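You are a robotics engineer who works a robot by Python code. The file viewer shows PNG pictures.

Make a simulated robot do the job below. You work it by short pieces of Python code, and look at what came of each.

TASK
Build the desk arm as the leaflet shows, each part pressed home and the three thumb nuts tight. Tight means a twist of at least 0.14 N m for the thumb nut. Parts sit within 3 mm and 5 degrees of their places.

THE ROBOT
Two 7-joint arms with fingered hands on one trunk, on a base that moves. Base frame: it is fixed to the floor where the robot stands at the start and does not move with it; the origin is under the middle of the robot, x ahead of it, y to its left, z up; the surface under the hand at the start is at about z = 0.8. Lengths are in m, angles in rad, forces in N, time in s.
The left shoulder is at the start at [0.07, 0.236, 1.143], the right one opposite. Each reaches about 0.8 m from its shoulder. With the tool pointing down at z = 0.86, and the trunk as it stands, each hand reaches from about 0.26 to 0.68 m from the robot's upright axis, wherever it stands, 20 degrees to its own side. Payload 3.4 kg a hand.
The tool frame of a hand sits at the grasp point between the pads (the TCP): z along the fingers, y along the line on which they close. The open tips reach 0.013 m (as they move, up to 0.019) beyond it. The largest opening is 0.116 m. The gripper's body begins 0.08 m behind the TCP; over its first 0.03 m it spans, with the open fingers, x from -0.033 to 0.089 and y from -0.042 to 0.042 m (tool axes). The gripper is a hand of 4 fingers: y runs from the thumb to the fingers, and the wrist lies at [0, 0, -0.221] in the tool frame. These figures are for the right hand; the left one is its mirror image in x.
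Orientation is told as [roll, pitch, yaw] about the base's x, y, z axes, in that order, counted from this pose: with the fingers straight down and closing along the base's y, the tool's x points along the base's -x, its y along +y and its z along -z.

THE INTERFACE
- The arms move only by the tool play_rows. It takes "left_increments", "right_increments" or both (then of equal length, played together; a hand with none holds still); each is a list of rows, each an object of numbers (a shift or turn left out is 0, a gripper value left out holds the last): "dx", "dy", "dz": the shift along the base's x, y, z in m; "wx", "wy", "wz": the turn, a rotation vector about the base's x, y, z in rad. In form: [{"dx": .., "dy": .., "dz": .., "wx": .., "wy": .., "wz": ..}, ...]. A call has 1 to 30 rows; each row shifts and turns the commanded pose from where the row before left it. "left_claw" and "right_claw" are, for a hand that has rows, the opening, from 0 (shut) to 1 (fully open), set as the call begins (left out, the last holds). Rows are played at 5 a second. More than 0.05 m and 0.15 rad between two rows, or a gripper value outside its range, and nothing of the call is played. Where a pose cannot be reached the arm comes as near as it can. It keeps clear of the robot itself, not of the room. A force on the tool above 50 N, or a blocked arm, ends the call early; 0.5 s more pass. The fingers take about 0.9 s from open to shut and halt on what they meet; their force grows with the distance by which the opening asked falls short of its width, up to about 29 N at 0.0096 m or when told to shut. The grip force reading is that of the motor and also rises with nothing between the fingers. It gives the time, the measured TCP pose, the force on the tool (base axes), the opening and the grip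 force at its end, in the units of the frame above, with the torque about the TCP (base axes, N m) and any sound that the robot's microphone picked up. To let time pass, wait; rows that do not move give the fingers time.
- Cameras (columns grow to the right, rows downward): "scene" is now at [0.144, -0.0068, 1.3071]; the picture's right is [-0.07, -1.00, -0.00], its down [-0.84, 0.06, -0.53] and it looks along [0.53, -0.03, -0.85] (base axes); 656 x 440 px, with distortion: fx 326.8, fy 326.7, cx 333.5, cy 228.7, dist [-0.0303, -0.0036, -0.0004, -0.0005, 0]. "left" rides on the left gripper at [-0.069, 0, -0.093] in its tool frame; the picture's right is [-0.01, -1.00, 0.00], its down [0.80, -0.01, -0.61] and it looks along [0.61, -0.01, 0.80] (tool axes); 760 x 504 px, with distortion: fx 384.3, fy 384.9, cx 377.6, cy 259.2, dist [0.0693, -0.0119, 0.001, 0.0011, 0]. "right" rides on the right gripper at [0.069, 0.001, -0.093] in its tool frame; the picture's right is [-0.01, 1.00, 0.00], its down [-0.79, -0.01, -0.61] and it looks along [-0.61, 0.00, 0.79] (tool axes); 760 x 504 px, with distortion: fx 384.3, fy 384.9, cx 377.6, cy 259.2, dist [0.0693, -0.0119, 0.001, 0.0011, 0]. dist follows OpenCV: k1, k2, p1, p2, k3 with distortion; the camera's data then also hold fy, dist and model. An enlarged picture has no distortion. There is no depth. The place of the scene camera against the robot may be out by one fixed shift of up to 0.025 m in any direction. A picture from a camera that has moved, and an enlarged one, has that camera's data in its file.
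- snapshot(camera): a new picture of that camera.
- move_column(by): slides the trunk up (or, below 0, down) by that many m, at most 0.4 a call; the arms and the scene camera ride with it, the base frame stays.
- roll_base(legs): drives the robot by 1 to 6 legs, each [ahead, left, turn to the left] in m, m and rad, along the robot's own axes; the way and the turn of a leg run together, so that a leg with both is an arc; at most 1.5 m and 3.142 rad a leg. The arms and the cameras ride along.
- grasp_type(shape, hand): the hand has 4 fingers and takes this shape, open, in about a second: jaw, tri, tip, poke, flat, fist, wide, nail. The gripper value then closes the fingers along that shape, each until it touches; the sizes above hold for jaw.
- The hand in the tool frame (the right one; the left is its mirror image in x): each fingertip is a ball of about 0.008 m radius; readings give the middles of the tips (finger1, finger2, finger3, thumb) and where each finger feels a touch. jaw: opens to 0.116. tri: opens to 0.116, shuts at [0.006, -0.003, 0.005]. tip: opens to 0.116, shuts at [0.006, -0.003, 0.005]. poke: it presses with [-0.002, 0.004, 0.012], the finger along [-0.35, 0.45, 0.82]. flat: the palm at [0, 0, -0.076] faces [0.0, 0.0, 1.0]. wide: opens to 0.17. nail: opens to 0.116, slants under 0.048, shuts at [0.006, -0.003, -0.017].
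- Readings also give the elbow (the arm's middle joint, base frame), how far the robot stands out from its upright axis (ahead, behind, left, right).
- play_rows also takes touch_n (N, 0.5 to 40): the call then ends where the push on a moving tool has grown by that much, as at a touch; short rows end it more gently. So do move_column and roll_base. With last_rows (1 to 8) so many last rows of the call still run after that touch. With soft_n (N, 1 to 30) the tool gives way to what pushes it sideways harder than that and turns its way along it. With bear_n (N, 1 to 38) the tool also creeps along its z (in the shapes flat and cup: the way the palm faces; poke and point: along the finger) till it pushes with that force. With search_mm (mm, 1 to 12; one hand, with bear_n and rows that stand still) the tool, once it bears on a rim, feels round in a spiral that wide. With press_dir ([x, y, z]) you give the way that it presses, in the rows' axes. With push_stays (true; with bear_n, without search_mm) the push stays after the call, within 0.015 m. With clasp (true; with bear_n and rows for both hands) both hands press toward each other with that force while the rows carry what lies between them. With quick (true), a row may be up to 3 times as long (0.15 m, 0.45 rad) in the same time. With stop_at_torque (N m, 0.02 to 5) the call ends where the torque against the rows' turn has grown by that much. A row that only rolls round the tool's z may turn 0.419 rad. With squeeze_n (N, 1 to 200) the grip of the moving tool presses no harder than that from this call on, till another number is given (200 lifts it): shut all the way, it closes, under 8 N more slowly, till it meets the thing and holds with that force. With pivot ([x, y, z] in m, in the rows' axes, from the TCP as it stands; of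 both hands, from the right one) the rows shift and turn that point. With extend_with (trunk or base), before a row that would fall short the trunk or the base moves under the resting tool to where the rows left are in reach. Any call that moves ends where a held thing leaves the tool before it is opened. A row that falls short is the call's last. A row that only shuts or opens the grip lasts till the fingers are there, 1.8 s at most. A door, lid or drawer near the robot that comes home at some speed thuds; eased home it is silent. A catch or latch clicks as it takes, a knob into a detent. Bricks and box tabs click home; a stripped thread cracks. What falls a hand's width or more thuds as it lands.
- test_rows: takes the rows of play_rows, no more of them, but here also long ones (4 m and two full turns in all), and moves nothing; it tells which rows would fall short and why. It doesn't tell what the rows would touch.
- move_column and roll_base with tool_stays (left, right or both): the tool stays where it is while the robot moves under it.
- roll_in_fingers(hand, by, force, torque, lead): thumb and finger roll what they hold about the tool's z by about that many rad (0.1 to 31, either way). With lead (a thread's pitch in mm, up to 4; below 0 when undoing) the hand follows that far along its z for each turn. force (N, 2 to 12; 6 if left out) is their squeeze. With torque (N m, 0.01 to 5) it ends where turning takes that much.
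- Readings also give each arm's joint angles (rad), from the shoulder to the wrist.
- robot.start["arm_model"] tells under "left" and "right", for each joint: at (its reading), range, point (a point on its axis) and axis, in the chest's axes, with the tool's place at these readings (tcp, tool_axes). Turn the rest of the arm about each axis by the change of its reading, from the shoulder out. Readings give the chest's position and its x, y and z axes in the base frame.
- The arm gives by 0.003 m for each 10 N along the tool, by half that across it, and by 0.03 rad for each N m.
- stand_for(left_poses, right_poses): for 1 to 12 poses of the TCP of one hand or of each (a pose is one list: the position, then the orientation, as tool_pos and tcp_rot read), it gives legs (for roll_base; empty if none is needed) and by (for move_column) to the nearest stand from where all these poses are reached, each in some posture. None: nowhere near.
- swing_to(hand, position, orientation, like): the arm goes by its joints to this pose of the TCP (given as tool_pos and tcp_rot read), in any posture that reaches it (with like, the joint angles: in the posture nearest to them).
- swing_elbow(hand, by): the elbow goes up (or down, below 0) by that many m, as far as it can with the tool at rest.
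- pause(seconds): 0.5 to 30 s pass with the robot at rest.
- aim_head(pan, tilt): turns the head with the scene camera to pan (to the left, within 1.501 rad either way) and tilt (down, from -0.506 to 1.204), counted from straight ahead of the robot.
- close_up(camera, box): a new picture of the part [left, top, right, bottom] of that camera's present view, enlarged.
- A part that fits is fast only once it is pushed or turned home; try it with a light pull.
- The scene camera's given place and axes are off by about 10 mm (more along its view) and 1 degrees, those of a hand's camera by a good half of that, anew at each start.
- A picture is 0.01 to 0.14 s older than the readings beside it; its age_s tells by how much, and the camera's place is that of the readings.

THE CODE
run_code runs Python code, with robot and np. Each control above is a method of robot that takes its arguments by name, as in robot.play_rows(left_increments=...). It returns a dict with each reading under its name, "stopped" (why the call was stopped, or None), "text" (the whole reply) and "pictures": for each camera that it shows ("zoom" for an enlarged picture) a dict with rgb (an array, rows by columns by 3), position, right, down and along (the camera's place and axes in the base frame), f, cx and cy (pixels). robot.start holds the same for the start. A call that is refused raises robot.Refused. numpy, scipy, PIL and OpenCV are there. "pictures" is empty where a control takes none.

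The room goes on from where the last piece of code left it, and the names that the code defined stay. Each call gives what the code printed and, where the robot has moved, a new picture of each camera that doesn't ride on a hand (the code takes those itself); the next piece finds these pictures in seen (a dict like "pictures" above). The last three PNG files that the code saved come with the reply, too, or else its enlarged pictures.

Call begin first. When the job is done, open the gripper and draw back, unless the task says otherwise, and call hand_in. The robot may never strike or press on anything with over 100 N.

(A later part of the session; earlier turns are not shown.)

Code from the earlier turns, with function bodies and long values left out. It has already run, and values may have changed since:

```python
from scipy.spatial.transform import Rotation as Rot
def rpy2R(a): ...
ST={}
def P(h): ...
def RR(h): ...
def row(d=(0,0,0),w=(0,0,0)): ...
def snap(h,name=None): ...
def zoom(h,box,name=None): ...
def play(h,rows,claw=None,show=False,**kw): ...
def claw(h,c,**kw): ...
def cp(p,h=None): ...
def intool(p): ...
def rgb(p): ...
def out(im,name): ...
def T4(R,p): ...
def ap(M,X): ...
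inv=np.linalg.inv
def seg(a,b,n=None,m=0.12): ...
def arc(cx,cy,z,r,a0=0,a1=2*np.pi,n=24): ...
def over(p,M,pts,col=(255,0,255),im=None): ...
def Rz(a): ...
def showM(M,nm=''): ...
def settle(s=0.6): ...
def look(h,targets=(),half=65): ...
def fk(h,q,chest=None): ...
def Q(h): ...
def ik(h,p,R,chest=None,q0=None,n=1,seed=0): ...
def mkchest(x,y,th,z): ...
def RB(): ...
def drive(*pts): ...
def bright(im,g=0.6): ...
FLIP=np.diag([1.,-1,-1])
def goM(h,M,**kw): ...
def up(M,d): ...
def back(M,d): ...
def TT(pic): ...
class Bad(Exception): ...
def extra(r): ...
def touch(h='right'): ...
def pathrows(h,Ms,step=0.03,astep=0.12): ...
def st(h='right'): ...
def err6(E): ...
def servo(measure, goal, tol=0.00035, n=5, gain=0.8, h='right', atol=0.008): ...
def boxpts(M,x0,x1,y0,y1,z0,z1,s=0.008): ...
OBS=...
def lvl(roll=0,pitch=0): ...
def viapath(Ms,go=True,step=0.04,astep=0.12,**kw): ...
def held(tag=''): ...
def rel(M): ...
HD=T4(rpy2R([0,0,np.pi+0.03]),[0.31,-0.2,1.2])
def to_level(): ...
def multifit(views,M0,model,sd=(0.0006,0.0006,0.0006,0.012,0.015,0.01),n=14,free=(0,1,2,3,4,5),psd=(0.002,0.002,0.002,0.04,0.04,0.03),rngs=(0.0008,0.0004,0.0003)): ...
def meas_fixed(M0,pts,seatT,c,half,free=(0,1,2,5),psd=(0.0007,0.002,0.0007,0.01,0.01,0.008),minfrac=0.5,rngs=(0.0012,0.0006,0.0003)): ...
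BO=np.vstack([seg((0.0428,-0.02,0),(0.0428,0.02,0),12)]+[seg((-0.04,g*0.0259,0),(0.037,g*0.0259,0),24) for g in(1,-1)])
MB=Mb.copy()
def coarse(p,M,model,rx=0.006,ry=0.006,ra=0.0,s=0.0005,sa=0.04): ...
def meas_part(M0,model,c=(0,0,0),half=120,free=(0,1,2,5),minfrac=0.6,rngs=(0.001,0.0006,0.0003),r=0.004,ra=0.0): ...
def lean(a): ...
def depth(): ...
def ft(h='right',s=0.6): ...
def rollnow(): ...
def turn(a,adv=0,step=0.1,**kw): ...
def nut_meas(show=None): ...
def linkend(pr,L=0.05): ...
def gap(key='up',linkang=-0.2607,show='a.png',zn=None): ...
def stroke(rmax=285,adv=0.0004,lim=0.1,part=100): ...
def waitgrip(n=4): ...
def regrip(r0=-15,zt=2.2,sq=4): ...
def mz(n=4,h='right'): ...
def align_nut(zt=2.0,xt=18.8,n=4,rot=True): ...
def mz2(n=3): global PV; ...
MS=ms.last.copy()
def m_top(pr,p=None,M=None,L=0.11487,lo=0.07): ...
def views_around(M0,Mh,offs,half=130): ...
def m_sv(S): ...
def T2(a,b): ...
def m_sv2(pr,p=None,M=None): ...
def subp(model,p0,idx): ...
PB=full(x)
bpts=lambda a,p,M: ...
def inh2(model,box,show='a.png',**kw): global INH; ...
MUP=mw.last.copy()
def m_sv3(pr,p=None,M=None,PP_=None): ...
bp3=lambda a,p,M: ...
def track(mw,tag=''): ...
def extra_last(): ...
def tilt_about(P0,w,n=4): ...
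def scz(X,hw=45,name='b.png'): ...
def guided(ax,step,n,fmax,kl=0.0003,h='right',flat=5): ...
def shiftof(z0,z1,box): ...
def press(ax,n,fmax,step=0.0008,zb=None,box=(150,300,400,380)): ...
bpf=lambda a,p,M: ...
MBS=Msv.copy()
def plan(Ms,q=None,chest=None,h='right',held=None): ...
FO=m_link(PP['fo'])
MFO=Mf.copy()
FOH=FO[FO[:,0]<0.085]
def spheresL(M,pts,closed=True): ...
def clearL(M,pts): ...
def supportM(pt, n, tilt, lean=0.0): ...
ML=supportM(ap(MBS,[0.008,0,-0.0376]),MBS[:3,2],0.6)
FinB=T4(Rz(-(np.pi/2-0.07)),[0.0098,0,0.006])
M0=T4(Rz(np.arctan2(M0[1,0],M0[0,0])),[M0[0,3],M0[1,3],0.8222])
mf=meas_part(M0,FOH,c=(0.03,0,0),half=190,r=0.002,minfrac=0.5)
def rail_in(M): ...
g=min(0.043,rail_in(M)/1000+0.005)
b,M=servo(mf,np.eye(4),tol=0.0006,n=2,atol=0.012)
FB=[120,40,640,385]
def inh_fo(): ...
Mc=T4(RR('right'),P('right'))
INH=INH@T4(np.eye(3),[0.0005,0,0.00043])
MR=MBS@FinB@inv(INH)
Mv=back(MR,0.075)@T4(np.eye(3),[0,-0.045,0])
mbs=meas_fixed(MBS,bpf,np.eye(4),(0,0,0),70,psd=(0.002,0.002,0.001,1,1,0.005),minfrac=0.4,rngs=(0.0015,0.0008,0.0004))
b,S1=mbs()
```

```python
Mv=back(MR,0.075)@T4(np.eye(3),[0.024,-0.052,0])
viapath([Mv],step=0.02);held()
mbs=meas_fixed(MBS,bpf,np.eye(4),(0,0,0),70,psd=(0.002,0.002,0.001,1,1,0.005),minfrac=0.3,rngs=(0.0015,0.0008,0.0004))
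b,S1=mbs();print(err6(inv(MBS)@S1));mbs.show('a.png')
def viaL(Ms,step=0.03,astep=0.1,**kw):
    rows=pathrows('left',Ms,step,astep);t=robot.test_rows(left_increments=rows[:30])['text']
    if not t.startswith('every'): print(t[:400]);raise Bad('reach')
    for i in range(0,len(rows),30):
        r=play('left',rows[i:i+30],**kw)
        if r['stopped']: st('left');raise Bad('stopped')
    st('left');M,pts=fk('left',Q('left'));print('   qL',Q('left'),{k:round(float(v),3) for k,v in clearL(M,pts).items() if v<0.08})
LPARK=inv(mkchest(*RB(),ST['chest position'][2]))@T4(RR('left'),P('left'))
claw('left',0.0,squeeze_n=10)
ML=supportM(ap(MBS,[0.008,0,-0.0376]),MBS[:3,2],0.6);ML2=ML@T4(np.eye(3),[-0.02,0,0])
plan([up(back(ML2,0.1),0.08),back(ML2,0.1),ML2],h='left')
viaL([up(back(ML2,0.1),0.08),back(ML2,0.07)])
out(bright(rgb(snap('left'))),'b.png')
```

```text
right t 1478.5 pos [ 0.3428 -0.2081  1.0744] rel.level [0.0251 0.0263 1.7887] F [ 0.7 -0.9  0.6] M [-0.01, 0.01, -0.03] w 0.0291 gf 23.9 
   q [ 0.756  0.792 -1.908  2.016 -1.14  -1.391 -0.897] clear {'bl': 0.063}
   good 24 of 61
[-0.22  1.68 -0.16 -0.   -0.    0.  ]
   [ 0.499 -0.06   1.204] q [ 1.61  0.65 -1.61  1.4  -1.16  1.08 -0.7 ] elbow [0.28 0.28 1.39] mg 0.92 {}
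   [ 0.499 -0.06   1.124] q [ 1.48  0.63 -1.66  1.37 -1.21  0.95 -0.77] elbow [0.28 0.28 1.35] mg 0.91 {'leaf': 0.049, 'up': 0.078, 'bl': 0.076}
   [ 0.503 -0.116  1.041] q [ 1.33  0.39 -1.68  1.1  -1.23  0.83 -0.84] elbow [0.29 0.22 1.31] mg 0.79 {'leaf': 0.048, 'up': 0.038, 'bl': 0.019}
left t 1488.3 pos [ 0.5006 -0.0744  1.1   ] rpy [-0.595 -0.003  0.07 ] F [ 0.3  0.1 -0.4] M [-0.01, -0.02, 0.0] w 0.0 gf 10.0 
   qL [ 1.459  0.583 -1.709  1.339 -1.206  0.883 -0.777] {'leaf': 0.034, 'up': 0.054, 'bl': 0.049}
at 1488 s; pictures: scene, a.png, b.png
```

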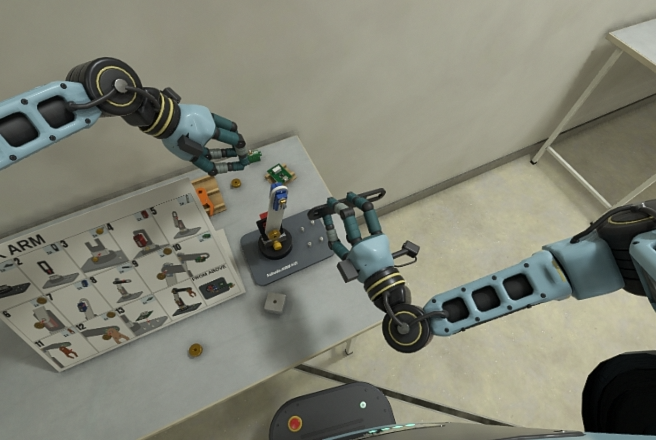

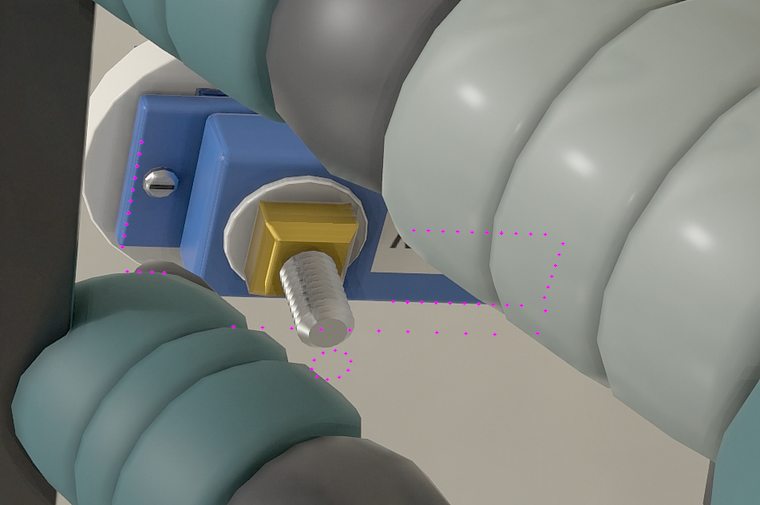

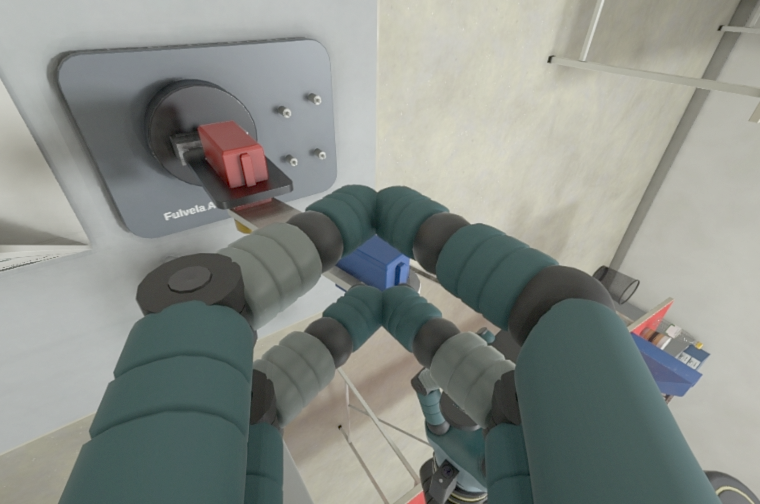

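```python
viaL([ML2],step=0.012,touch_n=3)
nL=ML[:3,0]
def ltouch(n,far=0.014,N=20):
    play('left',[row(n*far/7)]*7,touch_n=2)
    settle(0.6);f0=np.array(ST['left_mean force'])
    for k in range(N):
        play('left',[row(n*0.0007)]);settle(0.6);f=np.array(ST['left_mean force'])
        print('   ',k,P('left'),'f %.1f'%(-f@n),ST.get('left_touch'))
        if -f@n>0.7: break
ltouch(nL,0.015,14)
out(bright(rgb(snap('left'))),'b.png');scz([0.46,-0.12,1.03],45,'a.png')
```

```text
left t 1491.7 pos [ 0.5028 -0.116   1.0397] rpy [-0.602  0.003  0.068] F [0.1 1.1 0.6] M [-0.01, 0.02, 0.01] w 0.0 gf 10.1 
   qL [ 1.335  0.398 -1.707  1.119 -1.21   0.813 -0.85 ] {'leaf': 0.049, 'up': 0.036, 'bl': 0.017}
    0 [ 0.4882 -0.1188  1.0411] f 0.4 None
    1 [ 0.4879 -0.1176  1.0405] f 0.5 None
    2 [ 0.4868 -0.1184  1.0406] f -0.3 None
    3 [ 0.4861 -0.1202  1.0396] f 0.1 None
    4 [ 0.4851 -0.1169  1.0396] f 0.1 None
    5 [ 0.485  -0.1162  1.0399] f -0.0 None
    6 [ 0.4847 -0.1182  1.0416] f 0.0 None
    7 [ 0.4842 -0.1179  1.0418] f 0.1 None
    8 [ 0.4831 -0.1178  1.0396] f 0.2 None
    9 [ 0.4834 -0.118   1.0404] f 1.1 None
at 1505 s; pictures: scene, b.png, a.png
```

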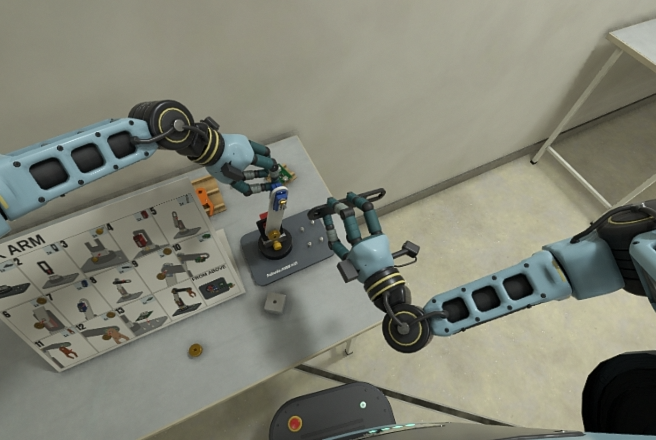

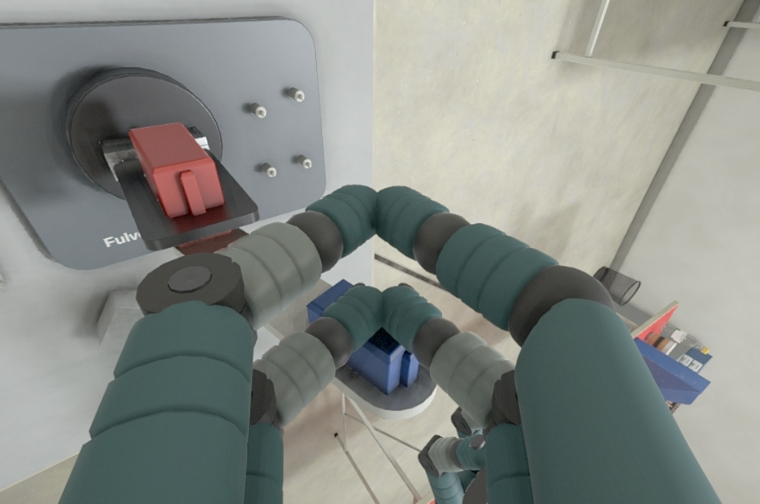

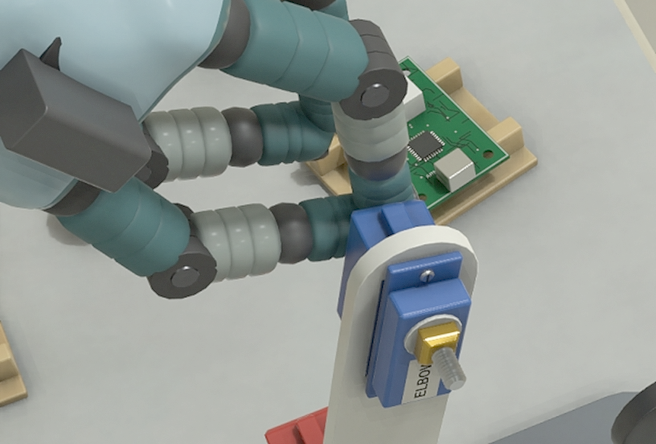

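```python
play('left',[row(-nL*0.0003)])
sx=PB[10]
SHB=np.vstack([arc(sx,0,0.0170,0.002,n=12),arc(sx,0,0.0005,0.0078,n=20),seg((-0.01,0.0098,-0.0006),(0.0196,0.0098,-0.0006),14),seg((0.0263,-0.009,-0.0117),(0.0263,0.009,-0.0117),8),seg((0.021,0.0098,-0.0101),(0.0263,0.0098,-0.0101),4),seg((-0.01,0.005,0),(0.0002,0.005,0),6)])
b,zs=look('right',[ap(MBS,[0.008,0,0])],60)
M1=coarse(zs[0],MBS,SHB,0.004,0.004,0,s=0.0003)
S1=multifit(zs,M1,SHB,free=(0,1,2,5),n=6,sd=(0.0003,0.0003,0.0005,0,0,0.003),psd=(0.002,0.002,0.0007,1,1,0.005),rngs=(0.0006,0.0003,0.0002));print(err6(inv(MBS)@S1))
out(bright(over(zs[0],S1,SHB)),'a.png')
```

```text
score 52.5 [ 0.31 -0.99  1.11 -0.   -0.   -0.12]
   score 52.3 [ 0.3  -0.9   1.07 -0.   -0.   -0.47]
   score 52.3 [ 0.3  -0.89  1.07 -0.   -0.   -0.48]
[-0.09 -1.69  1.11 -0.   -0.   -0.12]
at 1506 s; pictures: scene, a.png
```

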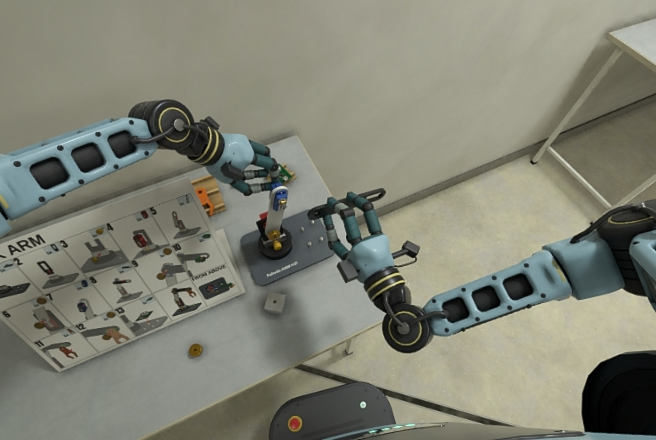

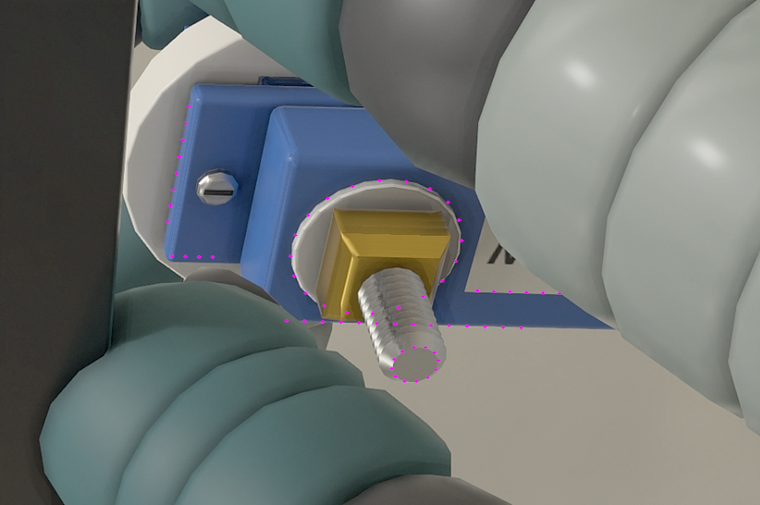

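```python
SB_=MBS@T4(np.eye(3),[-0.0001,-0.0011,0.0004]);AXB=-SB_[:3,2]
def fgoal(z): return SB_@T4(Rz(-(np.pi/2-0.07)),[sx,0,z])@inv(INH)
viapath([fgoal(0.06),fgoal(0.032)],step=0.015,touch_n=3);held()
goM('right',fgoal(0.028),step=0.004,touch_n=3)
goM('right',fgoal(0.0165),step=0.002,touch_n=2)
settle();p=intool(zoom('right',[330,285,450,365]))
Ms_t=INH@inv(T4(Rz(-(np.pi/2-0.07)),[sx,0,0.0165]))
stp=np.vstack([arc(sx,0,0.017,0.002,n=12)])
out(bright(over(p,Ms_t,stp,(0,255,0),over(p,INH,FO))),'a.png');scz([0.42,-0.12,1.035],25)
```

```text
right t 1510.4 pos [ 0.39   -0.1691  1.0271] rel.level [0.0194 0.012  1.7888] F [-0.2  0.6 -0.5] M [-0.01, 0.0, -0.03] w 0.029 gf 24.3 
   q [ 0.73   0.553 -1.861  1.691 -1.089 -1.328 -0.824] clear {'up': 0.035, 'bl': 0.011}
right t 1511.0 pos [ 0.3919 -0.1701  1.028 ] rel.level [0.0259 0.0182 1.7858] F [0.3 0.4 0.2] M [-0.06, 0.04, 0.01] w 0.029 gf 23.7 
right t 1512.8 pos [ 0.4043 -0.1658  1.03  ] rel.level [0.0152 0.0226 1.7787] F [ 1.   0.  -0.8] M [-0.02, 0.02, 0.01] w 0.029 gf 24.1
at 1513 s; pictures: scene, a.png, b.png
```

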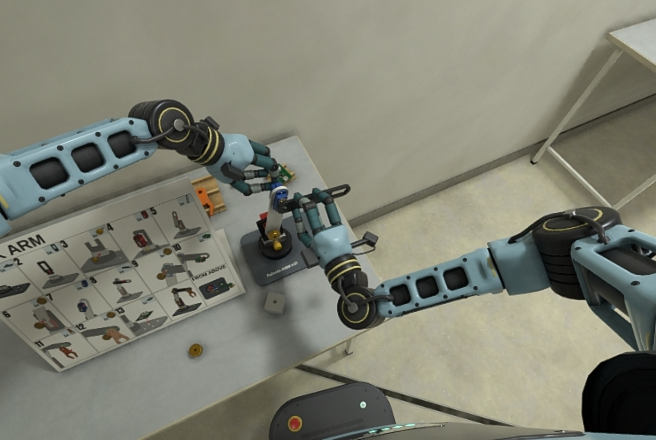

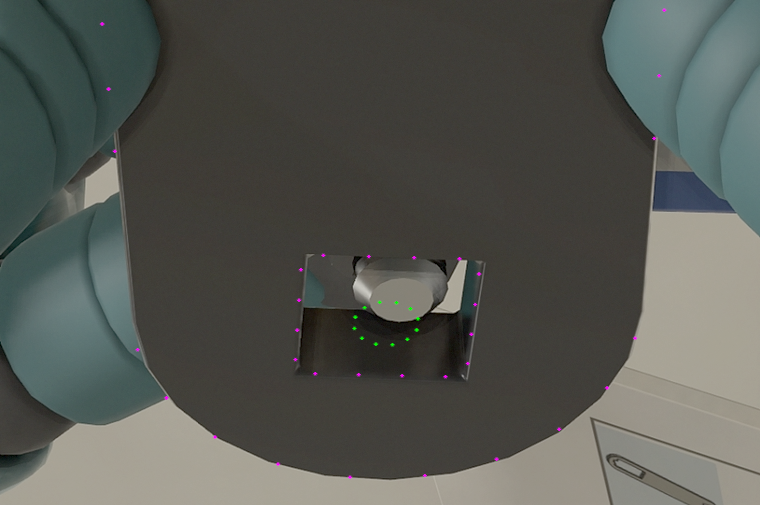

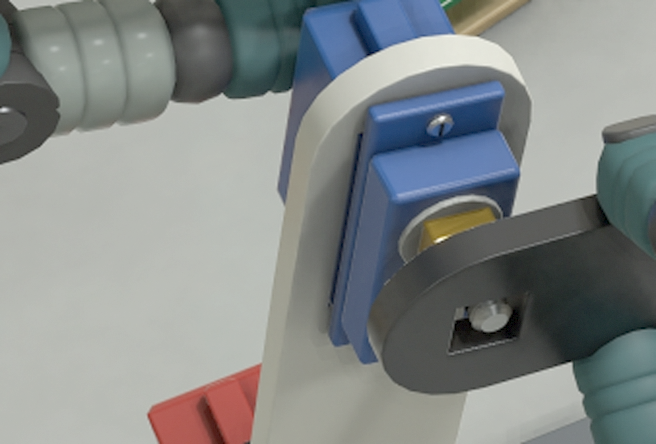

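```python
play('right',[row(RR('right')[:,1]*0.0008)]);settle()
def guided(ax,step,n,fmax,kl=0.0003,h='right',flat=5,left=True):
    p0=P(h)
    for k in range(n):
        f=np.array(ST[h+'_mean force']);fl=f-ax*(f@ax);c=np.where(np.linalg.norm(fl)>0.8,1,0)*np.clip(fl*kl,-0.0008,0.0008)
        r=play(h,[row(ax*step+c)]);r2=settle(0.5);f=np.array(ST[h+'_mean force']);R=RR(h);e=extra(r)+extra(r2)
        print('  ',k,'along %.1f'%((P(h)-p0)@ax*1000),'f_ax %.1f'%(-f@ax),'f_tool',(R.T@f).round(1),'M',(R.T@np.array(ST[h+'_moment'])).round(2),('L %.1f'%(np.array(ST['left_mean force'])@ax)) if left else '',e)
        if -f@ax>fmax or r['stopped'] or np.linalg.norm(f-ax*(f@ax))>flat or 'heard' in e: return e
guided(AXB,0.001,16,3.0)
p=intool(zoom('right',[330,285,450,365]));out(bright(over(p,INH,FO)),'a.png');scz([0.42,-0.12,1.035],25)
```

```text
0 along 0.4 f_ax 0.1 f_tool [ 0.2  0.5 -0.1] M [0.03 0.02 0.03] L 0.5 
   1 along 2.2 f_ax -0.3 f_tool [0.3 0.2 0.3] M [-0.02  0.02  0.  ] L 0.7 
   2 along 1.5 f_ax -0.1 f_tool [0.3 0.2 0.1] M [-0.01 -0.02  0.  ] L 0.2 
   3 along 2.9 f_ax -0.2 f_tool [-0.1  0.5  0.2] M [-0.03 -0.01  0.02] L 0.6 
   4 along 4.7 f_ax 0.2 f_tool [ 0.4 -0.1 -0.2] M [ 0.03 -0.02 -0.03] L 0.9 
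   5 along 4.1 f_ax 0.1 f_tool [ 0.   0.3 -0.1] M [-0.01  0.   -0.06] L 0.6 
   6 along 5.4 f_ax 1.1 f_tool [ 0.7  0.3 -1.1] M [-0.01 -0.06  0.  ] L 0.8 
   7 along 7.0 f_ax 1.4 f_tool [ 0.6 -0.7 -1.4] M [-0.01 -0.07  0.04] L 1.5 
   8 along 7.2 f_ax 2.1 f_tool [ 0.2 -0.3 -2.1] M [-0.01 -0.06  0.06] L 2.3 
   9 along 8.8 f_ax 3.7 f_tool [ 0.9 -0.3 -3.8] M [ 0.02 -0.13  0.02] L 3.0
at 1524 s; pictures: scene, a.png, b.png
```

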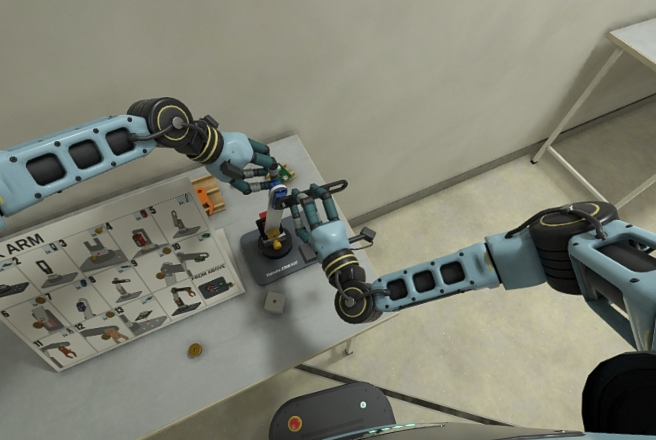

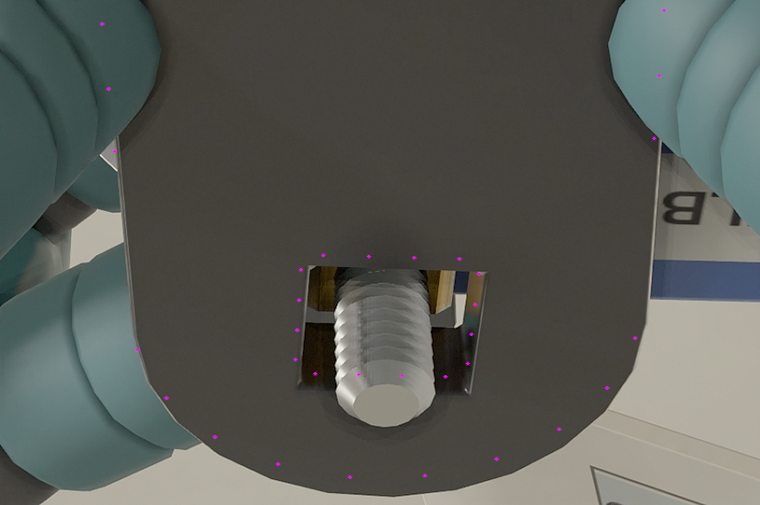

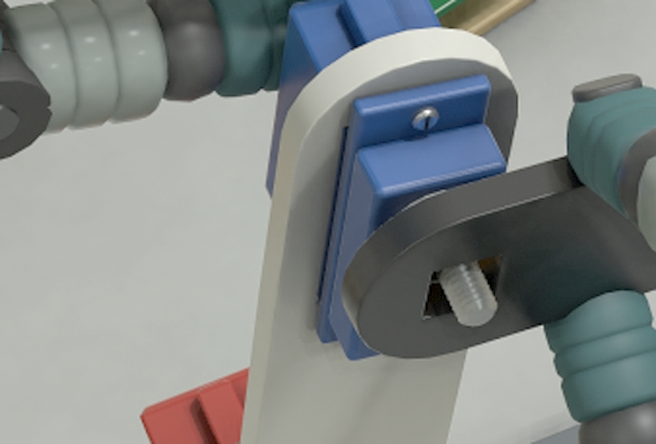

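```python
play('right',[row(-AXB*0.001)]*3);R=RR('right')
play('right',[row(R@np.array([0.0011,-0.0004,0]))]);settle()
guided(AXB,0.001,10,3.0,kl=0.0004)
p=intool(zoom('right',[330,285,450,365]));out(bright(over(p,INH,FO)),'a.png');scz([0.42,-0.12,1.035],25)
```

```text
0 along 0.4 f_ax 0.8 f_tool [-0.6  0.8 -0.8] M [-0.01 -0.02  0.01] L 1.1 
   1 along 1.4 f_ax 0.2 f_tool [-0.7  0.2 -0.2] M [ 0.   -0.01  0.03] L 1.1 
   2 along 1.0 f_ax 0.3 f_tool [-0.4  0.3 -0.3] M [ 0.   -0.03  0.01] L 0.8 
   3 along 2.9 f_ax 0.7 f_tool [ 0.1  0.3 -0.7] M [ 0.01 -0.03  0.02] L 0.9 
   4 along 6.1 f_ax 3.2 f_tool [ 0.9  0.3 -3.2] M [-0.01 -0.09  0.  ] L 2.9
at 1531 s; pictures: scene, a.png, b.png
```

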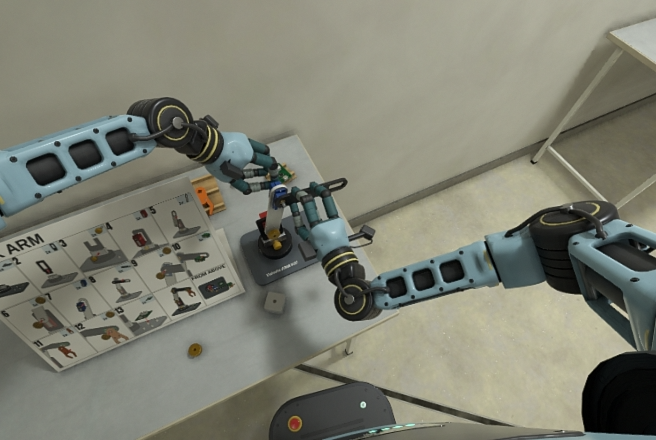

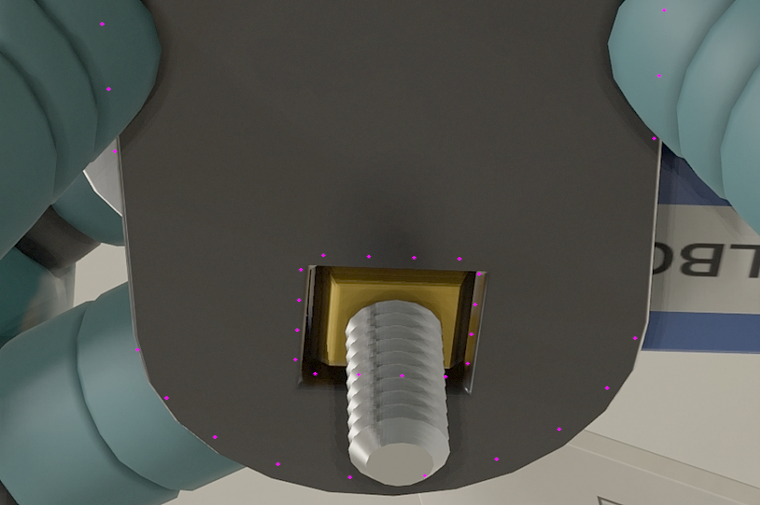

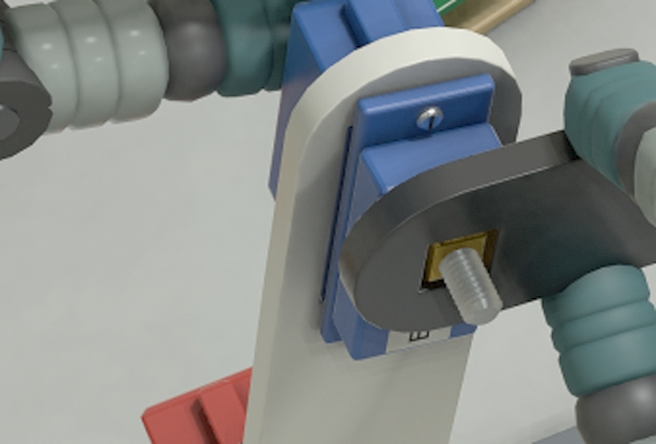

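```python
p=inh_fo();settle();b=cp(snap('right'))
cur=TT(b)@INH;goal=SB_@T4(Rz(-(np.pi/2-0.07)),[sx,0,0.006]);E=inv(goal)@cur;print(err6(E))
w=Rot.from_matrix(goal[:3,:3]@cur[:3,:3].T).as_rotvec();w-=AXB*(w@AXB);print(w)
play('right',[row(-AXB*0.001)])
tilt_about(cur[:3,3],w,2);settle()
e=guided(AXB,0.0007,14,8.5,kl=0.0002)
p=intool(zoom('right',[330,285,450,365]));out(bright(over(p,INH,FO)),'c.png');scz([0.42,-0.12,1.035],25)
```

```text
score 46.6 [-0.53 -0.36  0.55  0.73  1.13  0.11]
   score 46.6 [-0.53 -0.35  0.56  0.65  1.14  0.11]
   score 46.6 [-0.53 -0.36  0.55  0.7   1.14  0.11]
   in tool [-41.98   1.05   1.44   1.26  -0.58  -1.09] t 1531.3
[-1.65 -0.47 -2.22  0.52  1.09  0.57]
[-0.0004  0.0127 -0.0169]
   0 along 0.3 f_ax 2.3 f_tool [-0.3  0.2 -2.3] M [ 0.01 -0.07 -0.  ] L 2.1 
   1 along 0.3 f_ax 2.3 f_tool [-0.3  0.5 -2.3] M [-0.   -0.07  0.02] L 2.3 
   2 along 1.6 f_ax 2.7 f_tool [-0.6  0.1 -2.7] M [-0.03 -0.1   0.06] L 2.5 
   3 along 2.0 f_ax 4.3 f_tool [-0.1  0.5 -4.3] M [-0.04 -0.14 -0.01] L 3.9 
   4 along 2.3 f_ax 4.3 f_tool [ 0.4  0.3 -4.2] M [-0.01 -0.13  0.02] L 4.5 
  > heard: snap
   5 along 2.9 f_ax 6.0 f_tool [ 0.5 -0.4 -6. ] M [-0.04 -0.03  0.04] L 5.7 heard: snap
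at 1539 s; pictures: scene, a.png, c.png, b.png
```

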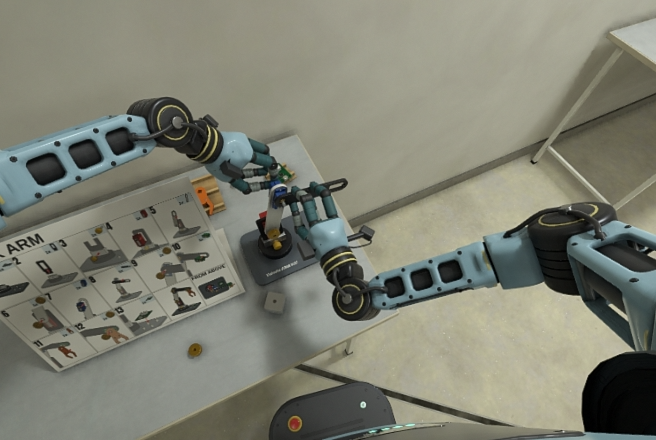

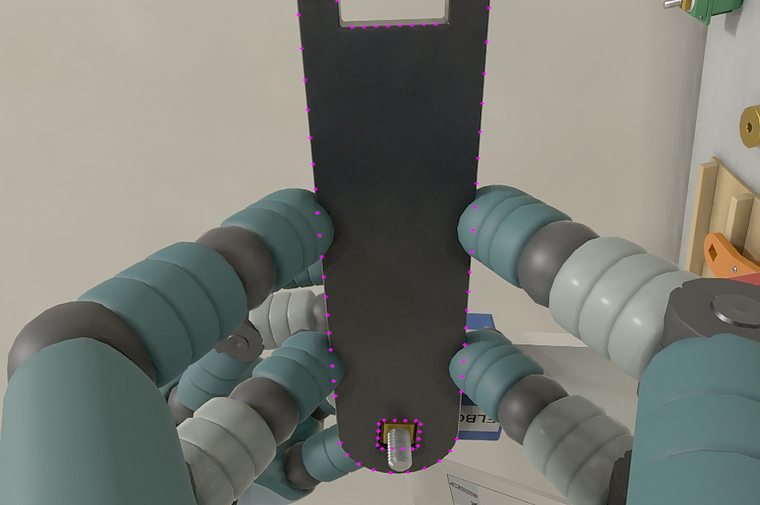

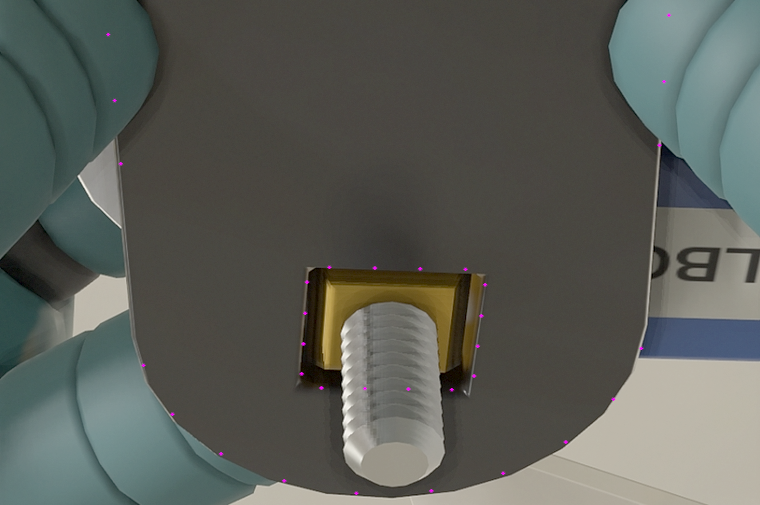

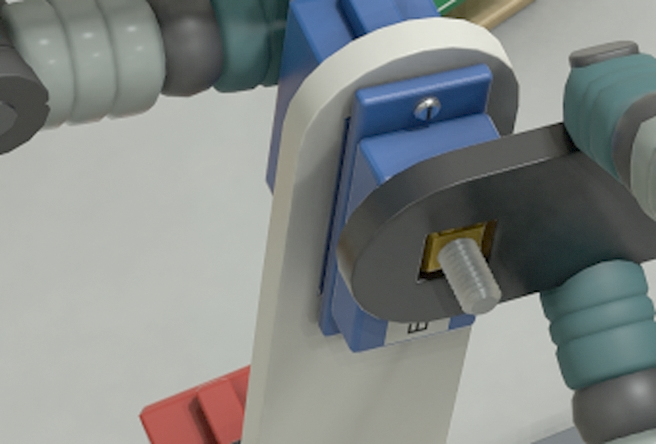

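```python
play('right',[row(-AXB*0.0008)]*4);settle();st()
HOLD=False;claw('right',0.45);play('right',[row(-AXB*0.004)]*3+[row(-AXB*0.012)]*4);st()
play('left',[row(-nL*0.001)]*4+[row(-nL*0.004)]*4);viaL([back(ML2,0.07)],step=0.02)
claw('right',0.8)
MFA=SB_@T4(Rz(-(np.pi/2-0.07)),[sx,0,0.006])
play('right',[row(RR('right')[:,0]*0.012)]*4)
b,zs=look('right',[ap(MFA,[0.06,0,0])],230)
M1=coarse(zs[0],MFA,FO,0.005,0.005,0.06,sa=0.01)
Mf=multifit(zs,M1,FO,n=6,psd=(0.003,0.003,0.003,0.02,0.03,0.03));print(err6(inv(MFA)@Mf));MFA=Mf
out(bright(over(zs[0],Mf,FO)),'a.png');scz([0.44,-0.14,0.97],70)
showM(MB,'MB');print(BO[:,:3].min(0),BO[:,:3].max(0));print(OBS['br'].min(0),OBS['br'].max(0))
```

```text
right t 1541.0 pos [ 0.4159 -0.1663  1.0287] rel.level [-0.0014  0.0306  1.7805] F [-3.4  0.3 -1.5] M [-0.02, -0.02, 0.05] w 0.0292 gf 23.9 
right t 1544.6 pos [ 0.3543 -0.1722  1.0277] rel.level [-0.0043  0.0306  1.7805] F [0.  0.1 0.3] M [-0.01, -0.02, 0.01] w 0.0521 gf 0.1 
left t 1548.4 pos [ 0.4991 -0.0739  1.0995] rpy [-0.604  0.     0.071] F [-0.8  0.2 -0.4] M [0.0, 0.0, 0.01] w 0.0 gf 10.0 
   qL [ 1.468  0.59  -1.717  1.347 -1.19   0.876 -0.78 ] {'leaf': 0.031, 'up': 0.055, 'bl': 0.051}
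   score 74.0 [-0.68  0.   -1.65  0.38 -0.52  0.05]
   score 74.0 [-0.67  0.01 -1.64  0.25 -0.52  0.04]
   score 73.9 [-0.67  0.01 -1.64  0.22 -0.52  0.04]
[-0.18  0.   -1.65  0.38 -0.52  0.05]
MB [ 0.4575 -0.0899  0.9002] euler [ 0.0435 -1.5418  0.0283]
[-0.0308 -0.0259  0.    ] [0.0428 0.0259 0.    ]
[ 0.4438 -0.1159  0.83  ] [ 0.4891 -0.0635  0.9432]
at 1551 s; pictures: scene, a.png, b.png
```

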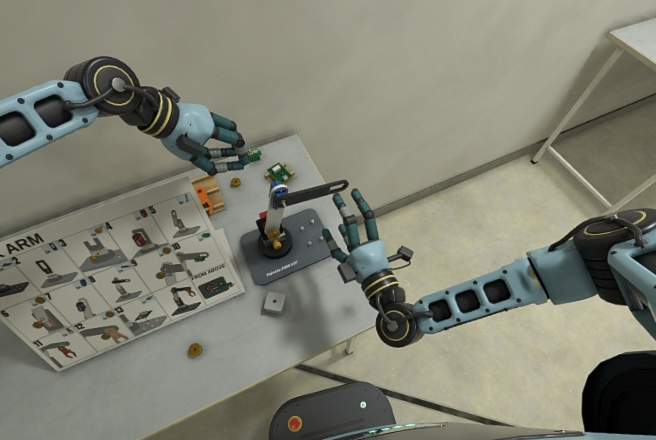

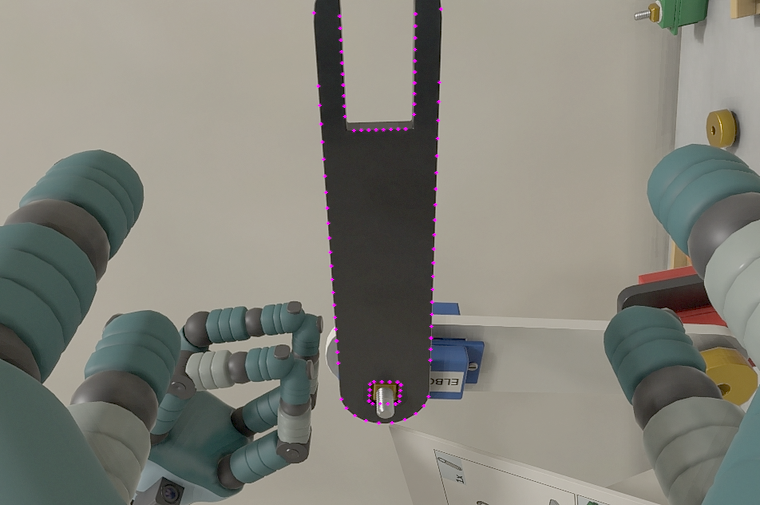

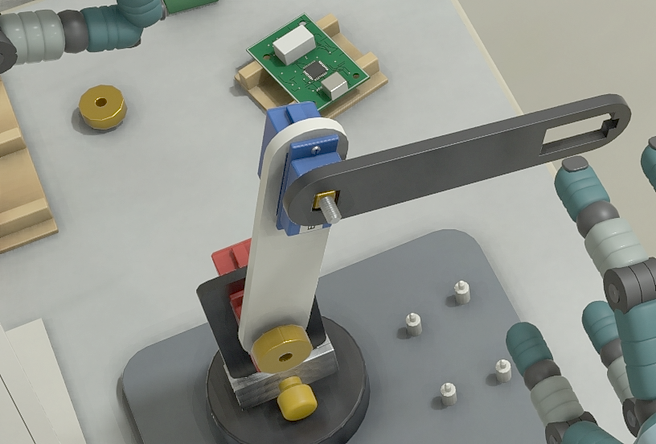

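```python
OBS['fa']=boxpts(MFA,-0.016,0.14,-0.016,0.016,-0.0055,0.0)
MBf=MS@lean(-0.058)@inv(MS)@MB
ctp=ap(MBf,[0.043,0.015,-0.00275]);print(ctp)
res=[]
for yaw in np.arange(-3.1,3.2,0.26):
  for tx in(-0.4,-0.25,-0.1,0,0.15,0.3):
    for ty in(0,0.15,0.3,0.45):
      for px_ in(0.019,-0.019):
        z=np.array([-tx,-ty,-1.0]);z/=np.linalg.norm(z);x=rpy2R([0,0,yaw])[:,0];x-=z*(x@z);x/=np.linalg.norm(x);R=np.c_[x,np.cross(z,x),z]
        M=T4(R,ctp+[0,0,0.009]-R@np.array([px_,0,0.005]))
        w=ap(M,[0,0,-0.221]);pts=np.array([w]*7);pts[3]=w+np.array([-0.2,0.2,0.1])
        C,r=spheresL(M,pts);d={k:(np.linalg.norm(C[:,None]-OBS[k][None,::2],axis=2).min(1)-r) for k in('leaf','up','bl','fa')}
        near=np.linalg.norm(C-ctp,axis=1)<0.02
        m=min(v[~near].min() for v in d.values());mb_=(np.linalg.norm(C[:,None]-OBS['br'][None,::2],axis=2).min(1)-r)[~near].min()
        res.append((min(m,mb_+0.01),yaw,tx,ty,px_,M,{k:round(float(v.min()),3) for k,v in d.items()}))
res.sort(key=lambda t:-t[0])
n=0
for r_ in res[:60]:
    s=ik('left',r_[5][:3,3],r_[5][:3,:3])
    if s: print(np.round(r_[:5],3),r_[6],s[0][0].round(2));n+=1
    if n>10: break
```

```text
[ 0.4551 -0.0751  0.9431]
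[ 0.014 -2.06  -0.4    0.45  -0.019] {'leaf': 0.014, 'up': 0.007, 'bl': 0.016, 'fa': 0.019} [ 1.41  0.5  -2.12  1.53 -2.17  0.49 -2.06]
[ 0.013  1.32  -0.4    0.3    0.019] {'leaf': 0.016, 'up': 0.006, 'bl': 0.024, 'fa': 0.027} [ 1.2   0.53 -1.8   1.54 -2.27  0.81  1.18]
[ 0.012  1.32  -0.25   0.15   0.019] {'leaf': 0.016, 'up': 0.006, 'bl': 0.019, 'fa': 0.019} [ 1.27  0.41 -1.82  1.41 -2.02  0.95  1.06]
[ 0.011  1.32  -0.4    0.15   0.019] {'leaf': 0.028, 'up': 0.006, 'bl': 0.018, 'fa': 0.016} [ 1.17  0.46 -1.74  1.51 -2.31  1.01  1.21]
[ 0.011  1.58  -0.4    0.45   0.019] {'leaf': 0.016, 'up': 0.005, 'bl': 0.036, 'fa': 0.037} [ 1.23  0.58 -1.88  1.56 -2.24  0.61  1.42]
[ 0.01  -1.8   -0.4    0.45  -0.019] {'leaf': 0.014, 'up': 0.006, 'bl': 0.013, 'fa': 0.01} [ 1.39  0.52 -2.09  1.55 -2.2   0.5  -1.83]
[ 0.01   1.58  -0.4    0.3    0.019] {'leaf': 0.025, 'up': 0.005, 'bl': 0.028, 'fa': 0.027} [ 1.27  0.52 -1.9   1.56 -2.26  0.76  1.5 ]
[ 0.01   1.58  -0.25   0.3    0.019] {'leaf': 0.02, 'up': 0.005, 'bl': 0.029, 'fa': 0.03} [ 1.31  0.49 -1.91  1.46 -1.95  0.75  1.29]
[ 0.01   1.06  -0.4    0.15   0.019] {'leaf': 0.016, 'up': 0.007, 'bl': 0.01, 'fa': 0.015} [ 1.18  0.45 -1.74  1.5  -2.3   1.    0.96]
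[ 0.01   1.58  -0.1    0.3    0.019] {'leaf': 0.012, 'up': 0.005, 'bl': 0.029, 'fa': 0.033} [ 1.36  0.43 -1.96  1.32 -1.59  0.76  1.05]
[ 0.009  1.58  -0.4    0.15   0.019] {'leaf': 0.029, 'up': 0.005, 'bl': 0.019, 'fa': 0.016} [ 1.24  0.45 -1.84  1.53 -2.28  0.97  1.51]
at 1551 s; pictures: none, as the robot has not moved
```

```python
viapath([T4(lvl(0.8),[0.31,-0.30,1.06])],step=0.03,astep=0.14)
Lc=ap(MUP,[0.1298,0,-0.00275]);sd=np.array([0.457,-0.0895,0.84])-Lc;sd/=np.linalg.norm(sd);print(Lc,sd)
top=Lc+np.array([0,0,0.0169])
R=rpy2R([0,0,0.07+np.pi/2]);print(R[:,0])
MLt=T4(R,top+[0,0,0.012]-R@np.array([0.019,0,0.005]))
plan([up(MLt,0.08),MLt],h='left')
claw('left',0.0,squeeze_n=28)
viaL([up(back(ML2,0.07),0.05),up(MLt,0.07),up(MLt,0.008)],step=0.02,astep=0.14)
scz([0.44,-0.12,1.06],40,'a.png');out(bright(rgb(snap('left'))),'b.png')
```

```text
right t 1553.5 pos [ 0.3098 -0.2993  1.0626] rel.level [ 0.     -0.0006  0.7968] F [-0.7  0.2 -0.2] M [0.03, 0.01, 0.03] w 0.0935 gf 0.0 
   q [ 0.881  1.077 -2.117  2.089 -1.257 -1.356 -1.665] clear {}
[ 0.4347 -0.1255  1.0422] [ 0.1079  0.174  -0.9788]
[ 0.0699 -0.9976  0.    ]
   [ 0.433 -0.106  1.156] q [ 1.9   0.14 -2.05  1.29 -1.12  1.27  1.22] elbow [0.29 0.15 1.45] mg 0.51 {'up': 0.079}
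   [ 0.433 -0.106  1.076] q [ 1.75  0.1  -2.11  1.25 -1.21  1.15  1.23] elbow [0.3  0.14 1.41] mg 0.46 {'up': 0.002, 'bl': 0.006, 'fa': 0.011}
left t 1559.2 pos [ 0.4345 -0.1082  1.0857] rpy [0.005 0.    1.638] F [-0.1  0.  -0.4] M [-0.02, -0.03, 0.01] w 0.0 gf 27.8 
   qL [ 1.749  0.133 -2.051  1.272 -1.246  1.199  1.246] {'up': 0.013, 'bl': 0.017, 'fa': 0.021}
at 1559 s; pictures: scene, a.png, b.png
```

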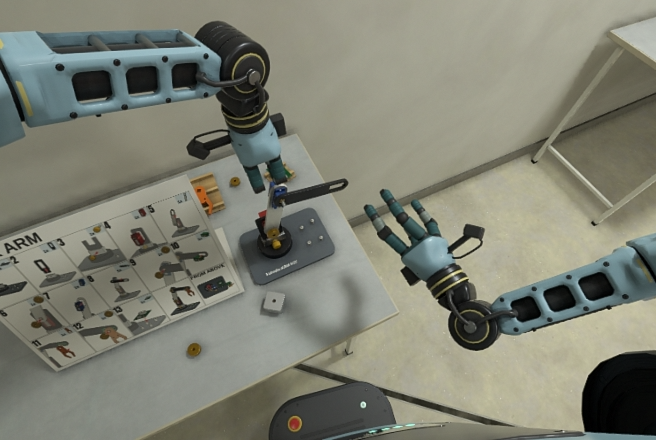

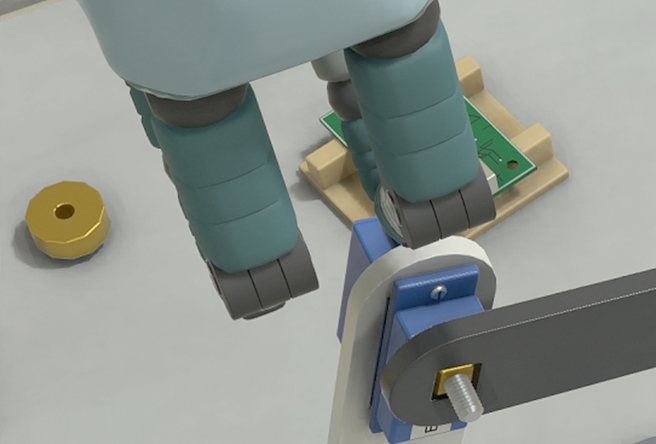

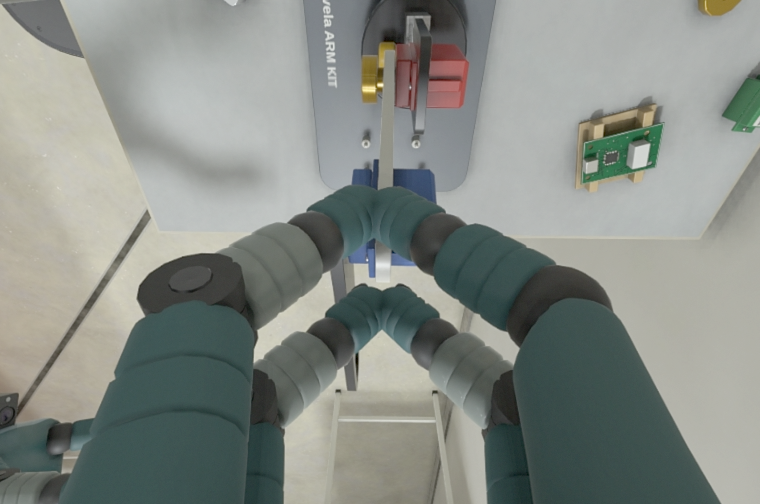

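```python
play('left',[row((0,0,-0.0015))]*12,touch_n=2);settle();st('left');touch('left')
for k in range(22):
    f=np.array(ST['left_mean force']);fl=f-sd*(f@sd);c=np.clip(fl*0.00015,-0.0004,0.0004)*(np.linalg.norm(fl)>1.2)
    r=play('left',[row(sd*0.0008+c)]);r2=settle(0.5);f=np.array(ST['left_mean force']);e=extra(r)+extra(r2)
    print(k,P('left'),'f %.1f'%(-f@sd),'lat',(f-sd*(f@sd)).round(1),'w',ST['left_gripper_width'],e)
    if -f@sd>25 or 'heard' in e or r['stopped'] or np.linalg.norm(f-sd*(f@sd))>7: break
scz([0.44,-0.11,0.95],80,'a.png')
```

```text
> stopped in row 12 (left hand): the force on the tool changed by as much as was asked; the commanded pose now lies on the row's line, as far along as the tool got
left t 1562.7 pos [ 0.4333 -0.1065  1.0712] rpy [0.005 0.    1.638] F [0.6 1.  0.1] M [0.0, -0.02, 0.01] w 0.0 gf 27.8 
   touch None
0 [ 0.4334 -0.1064  1.071 ] f 1.1 lat [-0.   0.1  0. ] w 0.0 
1 [ 0.433  -0.1062  1.0709] f 1.8 lat [ 0.4 -0.5 -0. ] w 0.0 
2 [ 0.4334 -0.1064  1.0707] f 3.7 lat [0.2 0.7 0.1] w 0.0 
3 [ 0.4332 -0.106   1.0691] f 5.2 lat [0.4 0.3 0.1] w 0.0 
4 [ 0.4336 -0.1058  1.069 ] f 5.8 lat [ 0.7 -0.2  0. ] w 0.0 
5 [ 0.4334 -0.1056  1.0688] f 8.4 lat [0.5 0.  0.1] w 0.0 
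6 [ 0.4334 -0.1055  1.0688] f 8.5 lat [0.7 0.2 0.1] w 0.0 
7 [ 0.4336 -0.1056  1.0696] f 9.9 lat [0.6 1.1 0.3] w 0.0 
8 [ 0.4333 -0.1055  1.0695] f 11.0 lat [0.7 0.5 0.2] w 0.0 
9 [ 0.4339 -0.1052  1.0694] f 12.8 lat [0.3 0.6 0.1] w 0.0 
10 [ 0.4338 -0.106   1.0697] f 15.2 lat [0.5 0.5 0.1] w 0.0 
11 [ 0.4342 -0.1062  1.0696] f 17.3 lat [0.7 1.4 0.3] w 0.0 
12 [ 0.4341 -0.1065  1.0695] f 19.8 lat [0.3 1.3 0.3] w 0.0 
13 [ 0.4353 -0.107   1.0691] f 19.3 lat [0.4 0.8 0.2] w 0.0 
14 [ 0.4353 -0.1073  1.069 ] f 21.8 lat [-0.1  2.3  0.4] w 0.0 
15 [ 0.4352 -0.107   1.0689] f 24.1 lat [0.8 0.9 0.3] w 0.0 
16 [ 0.4352 -0.107   1.0689] f 24.2 lat [0.3 1.7 0.3] w 0.0 
17 [ 0.4353 -0.1068  1.0689] f 25.7 lat [0.3 0.9 0.2] w 0.0
at 1578 s; pictures: scene, a.png
```

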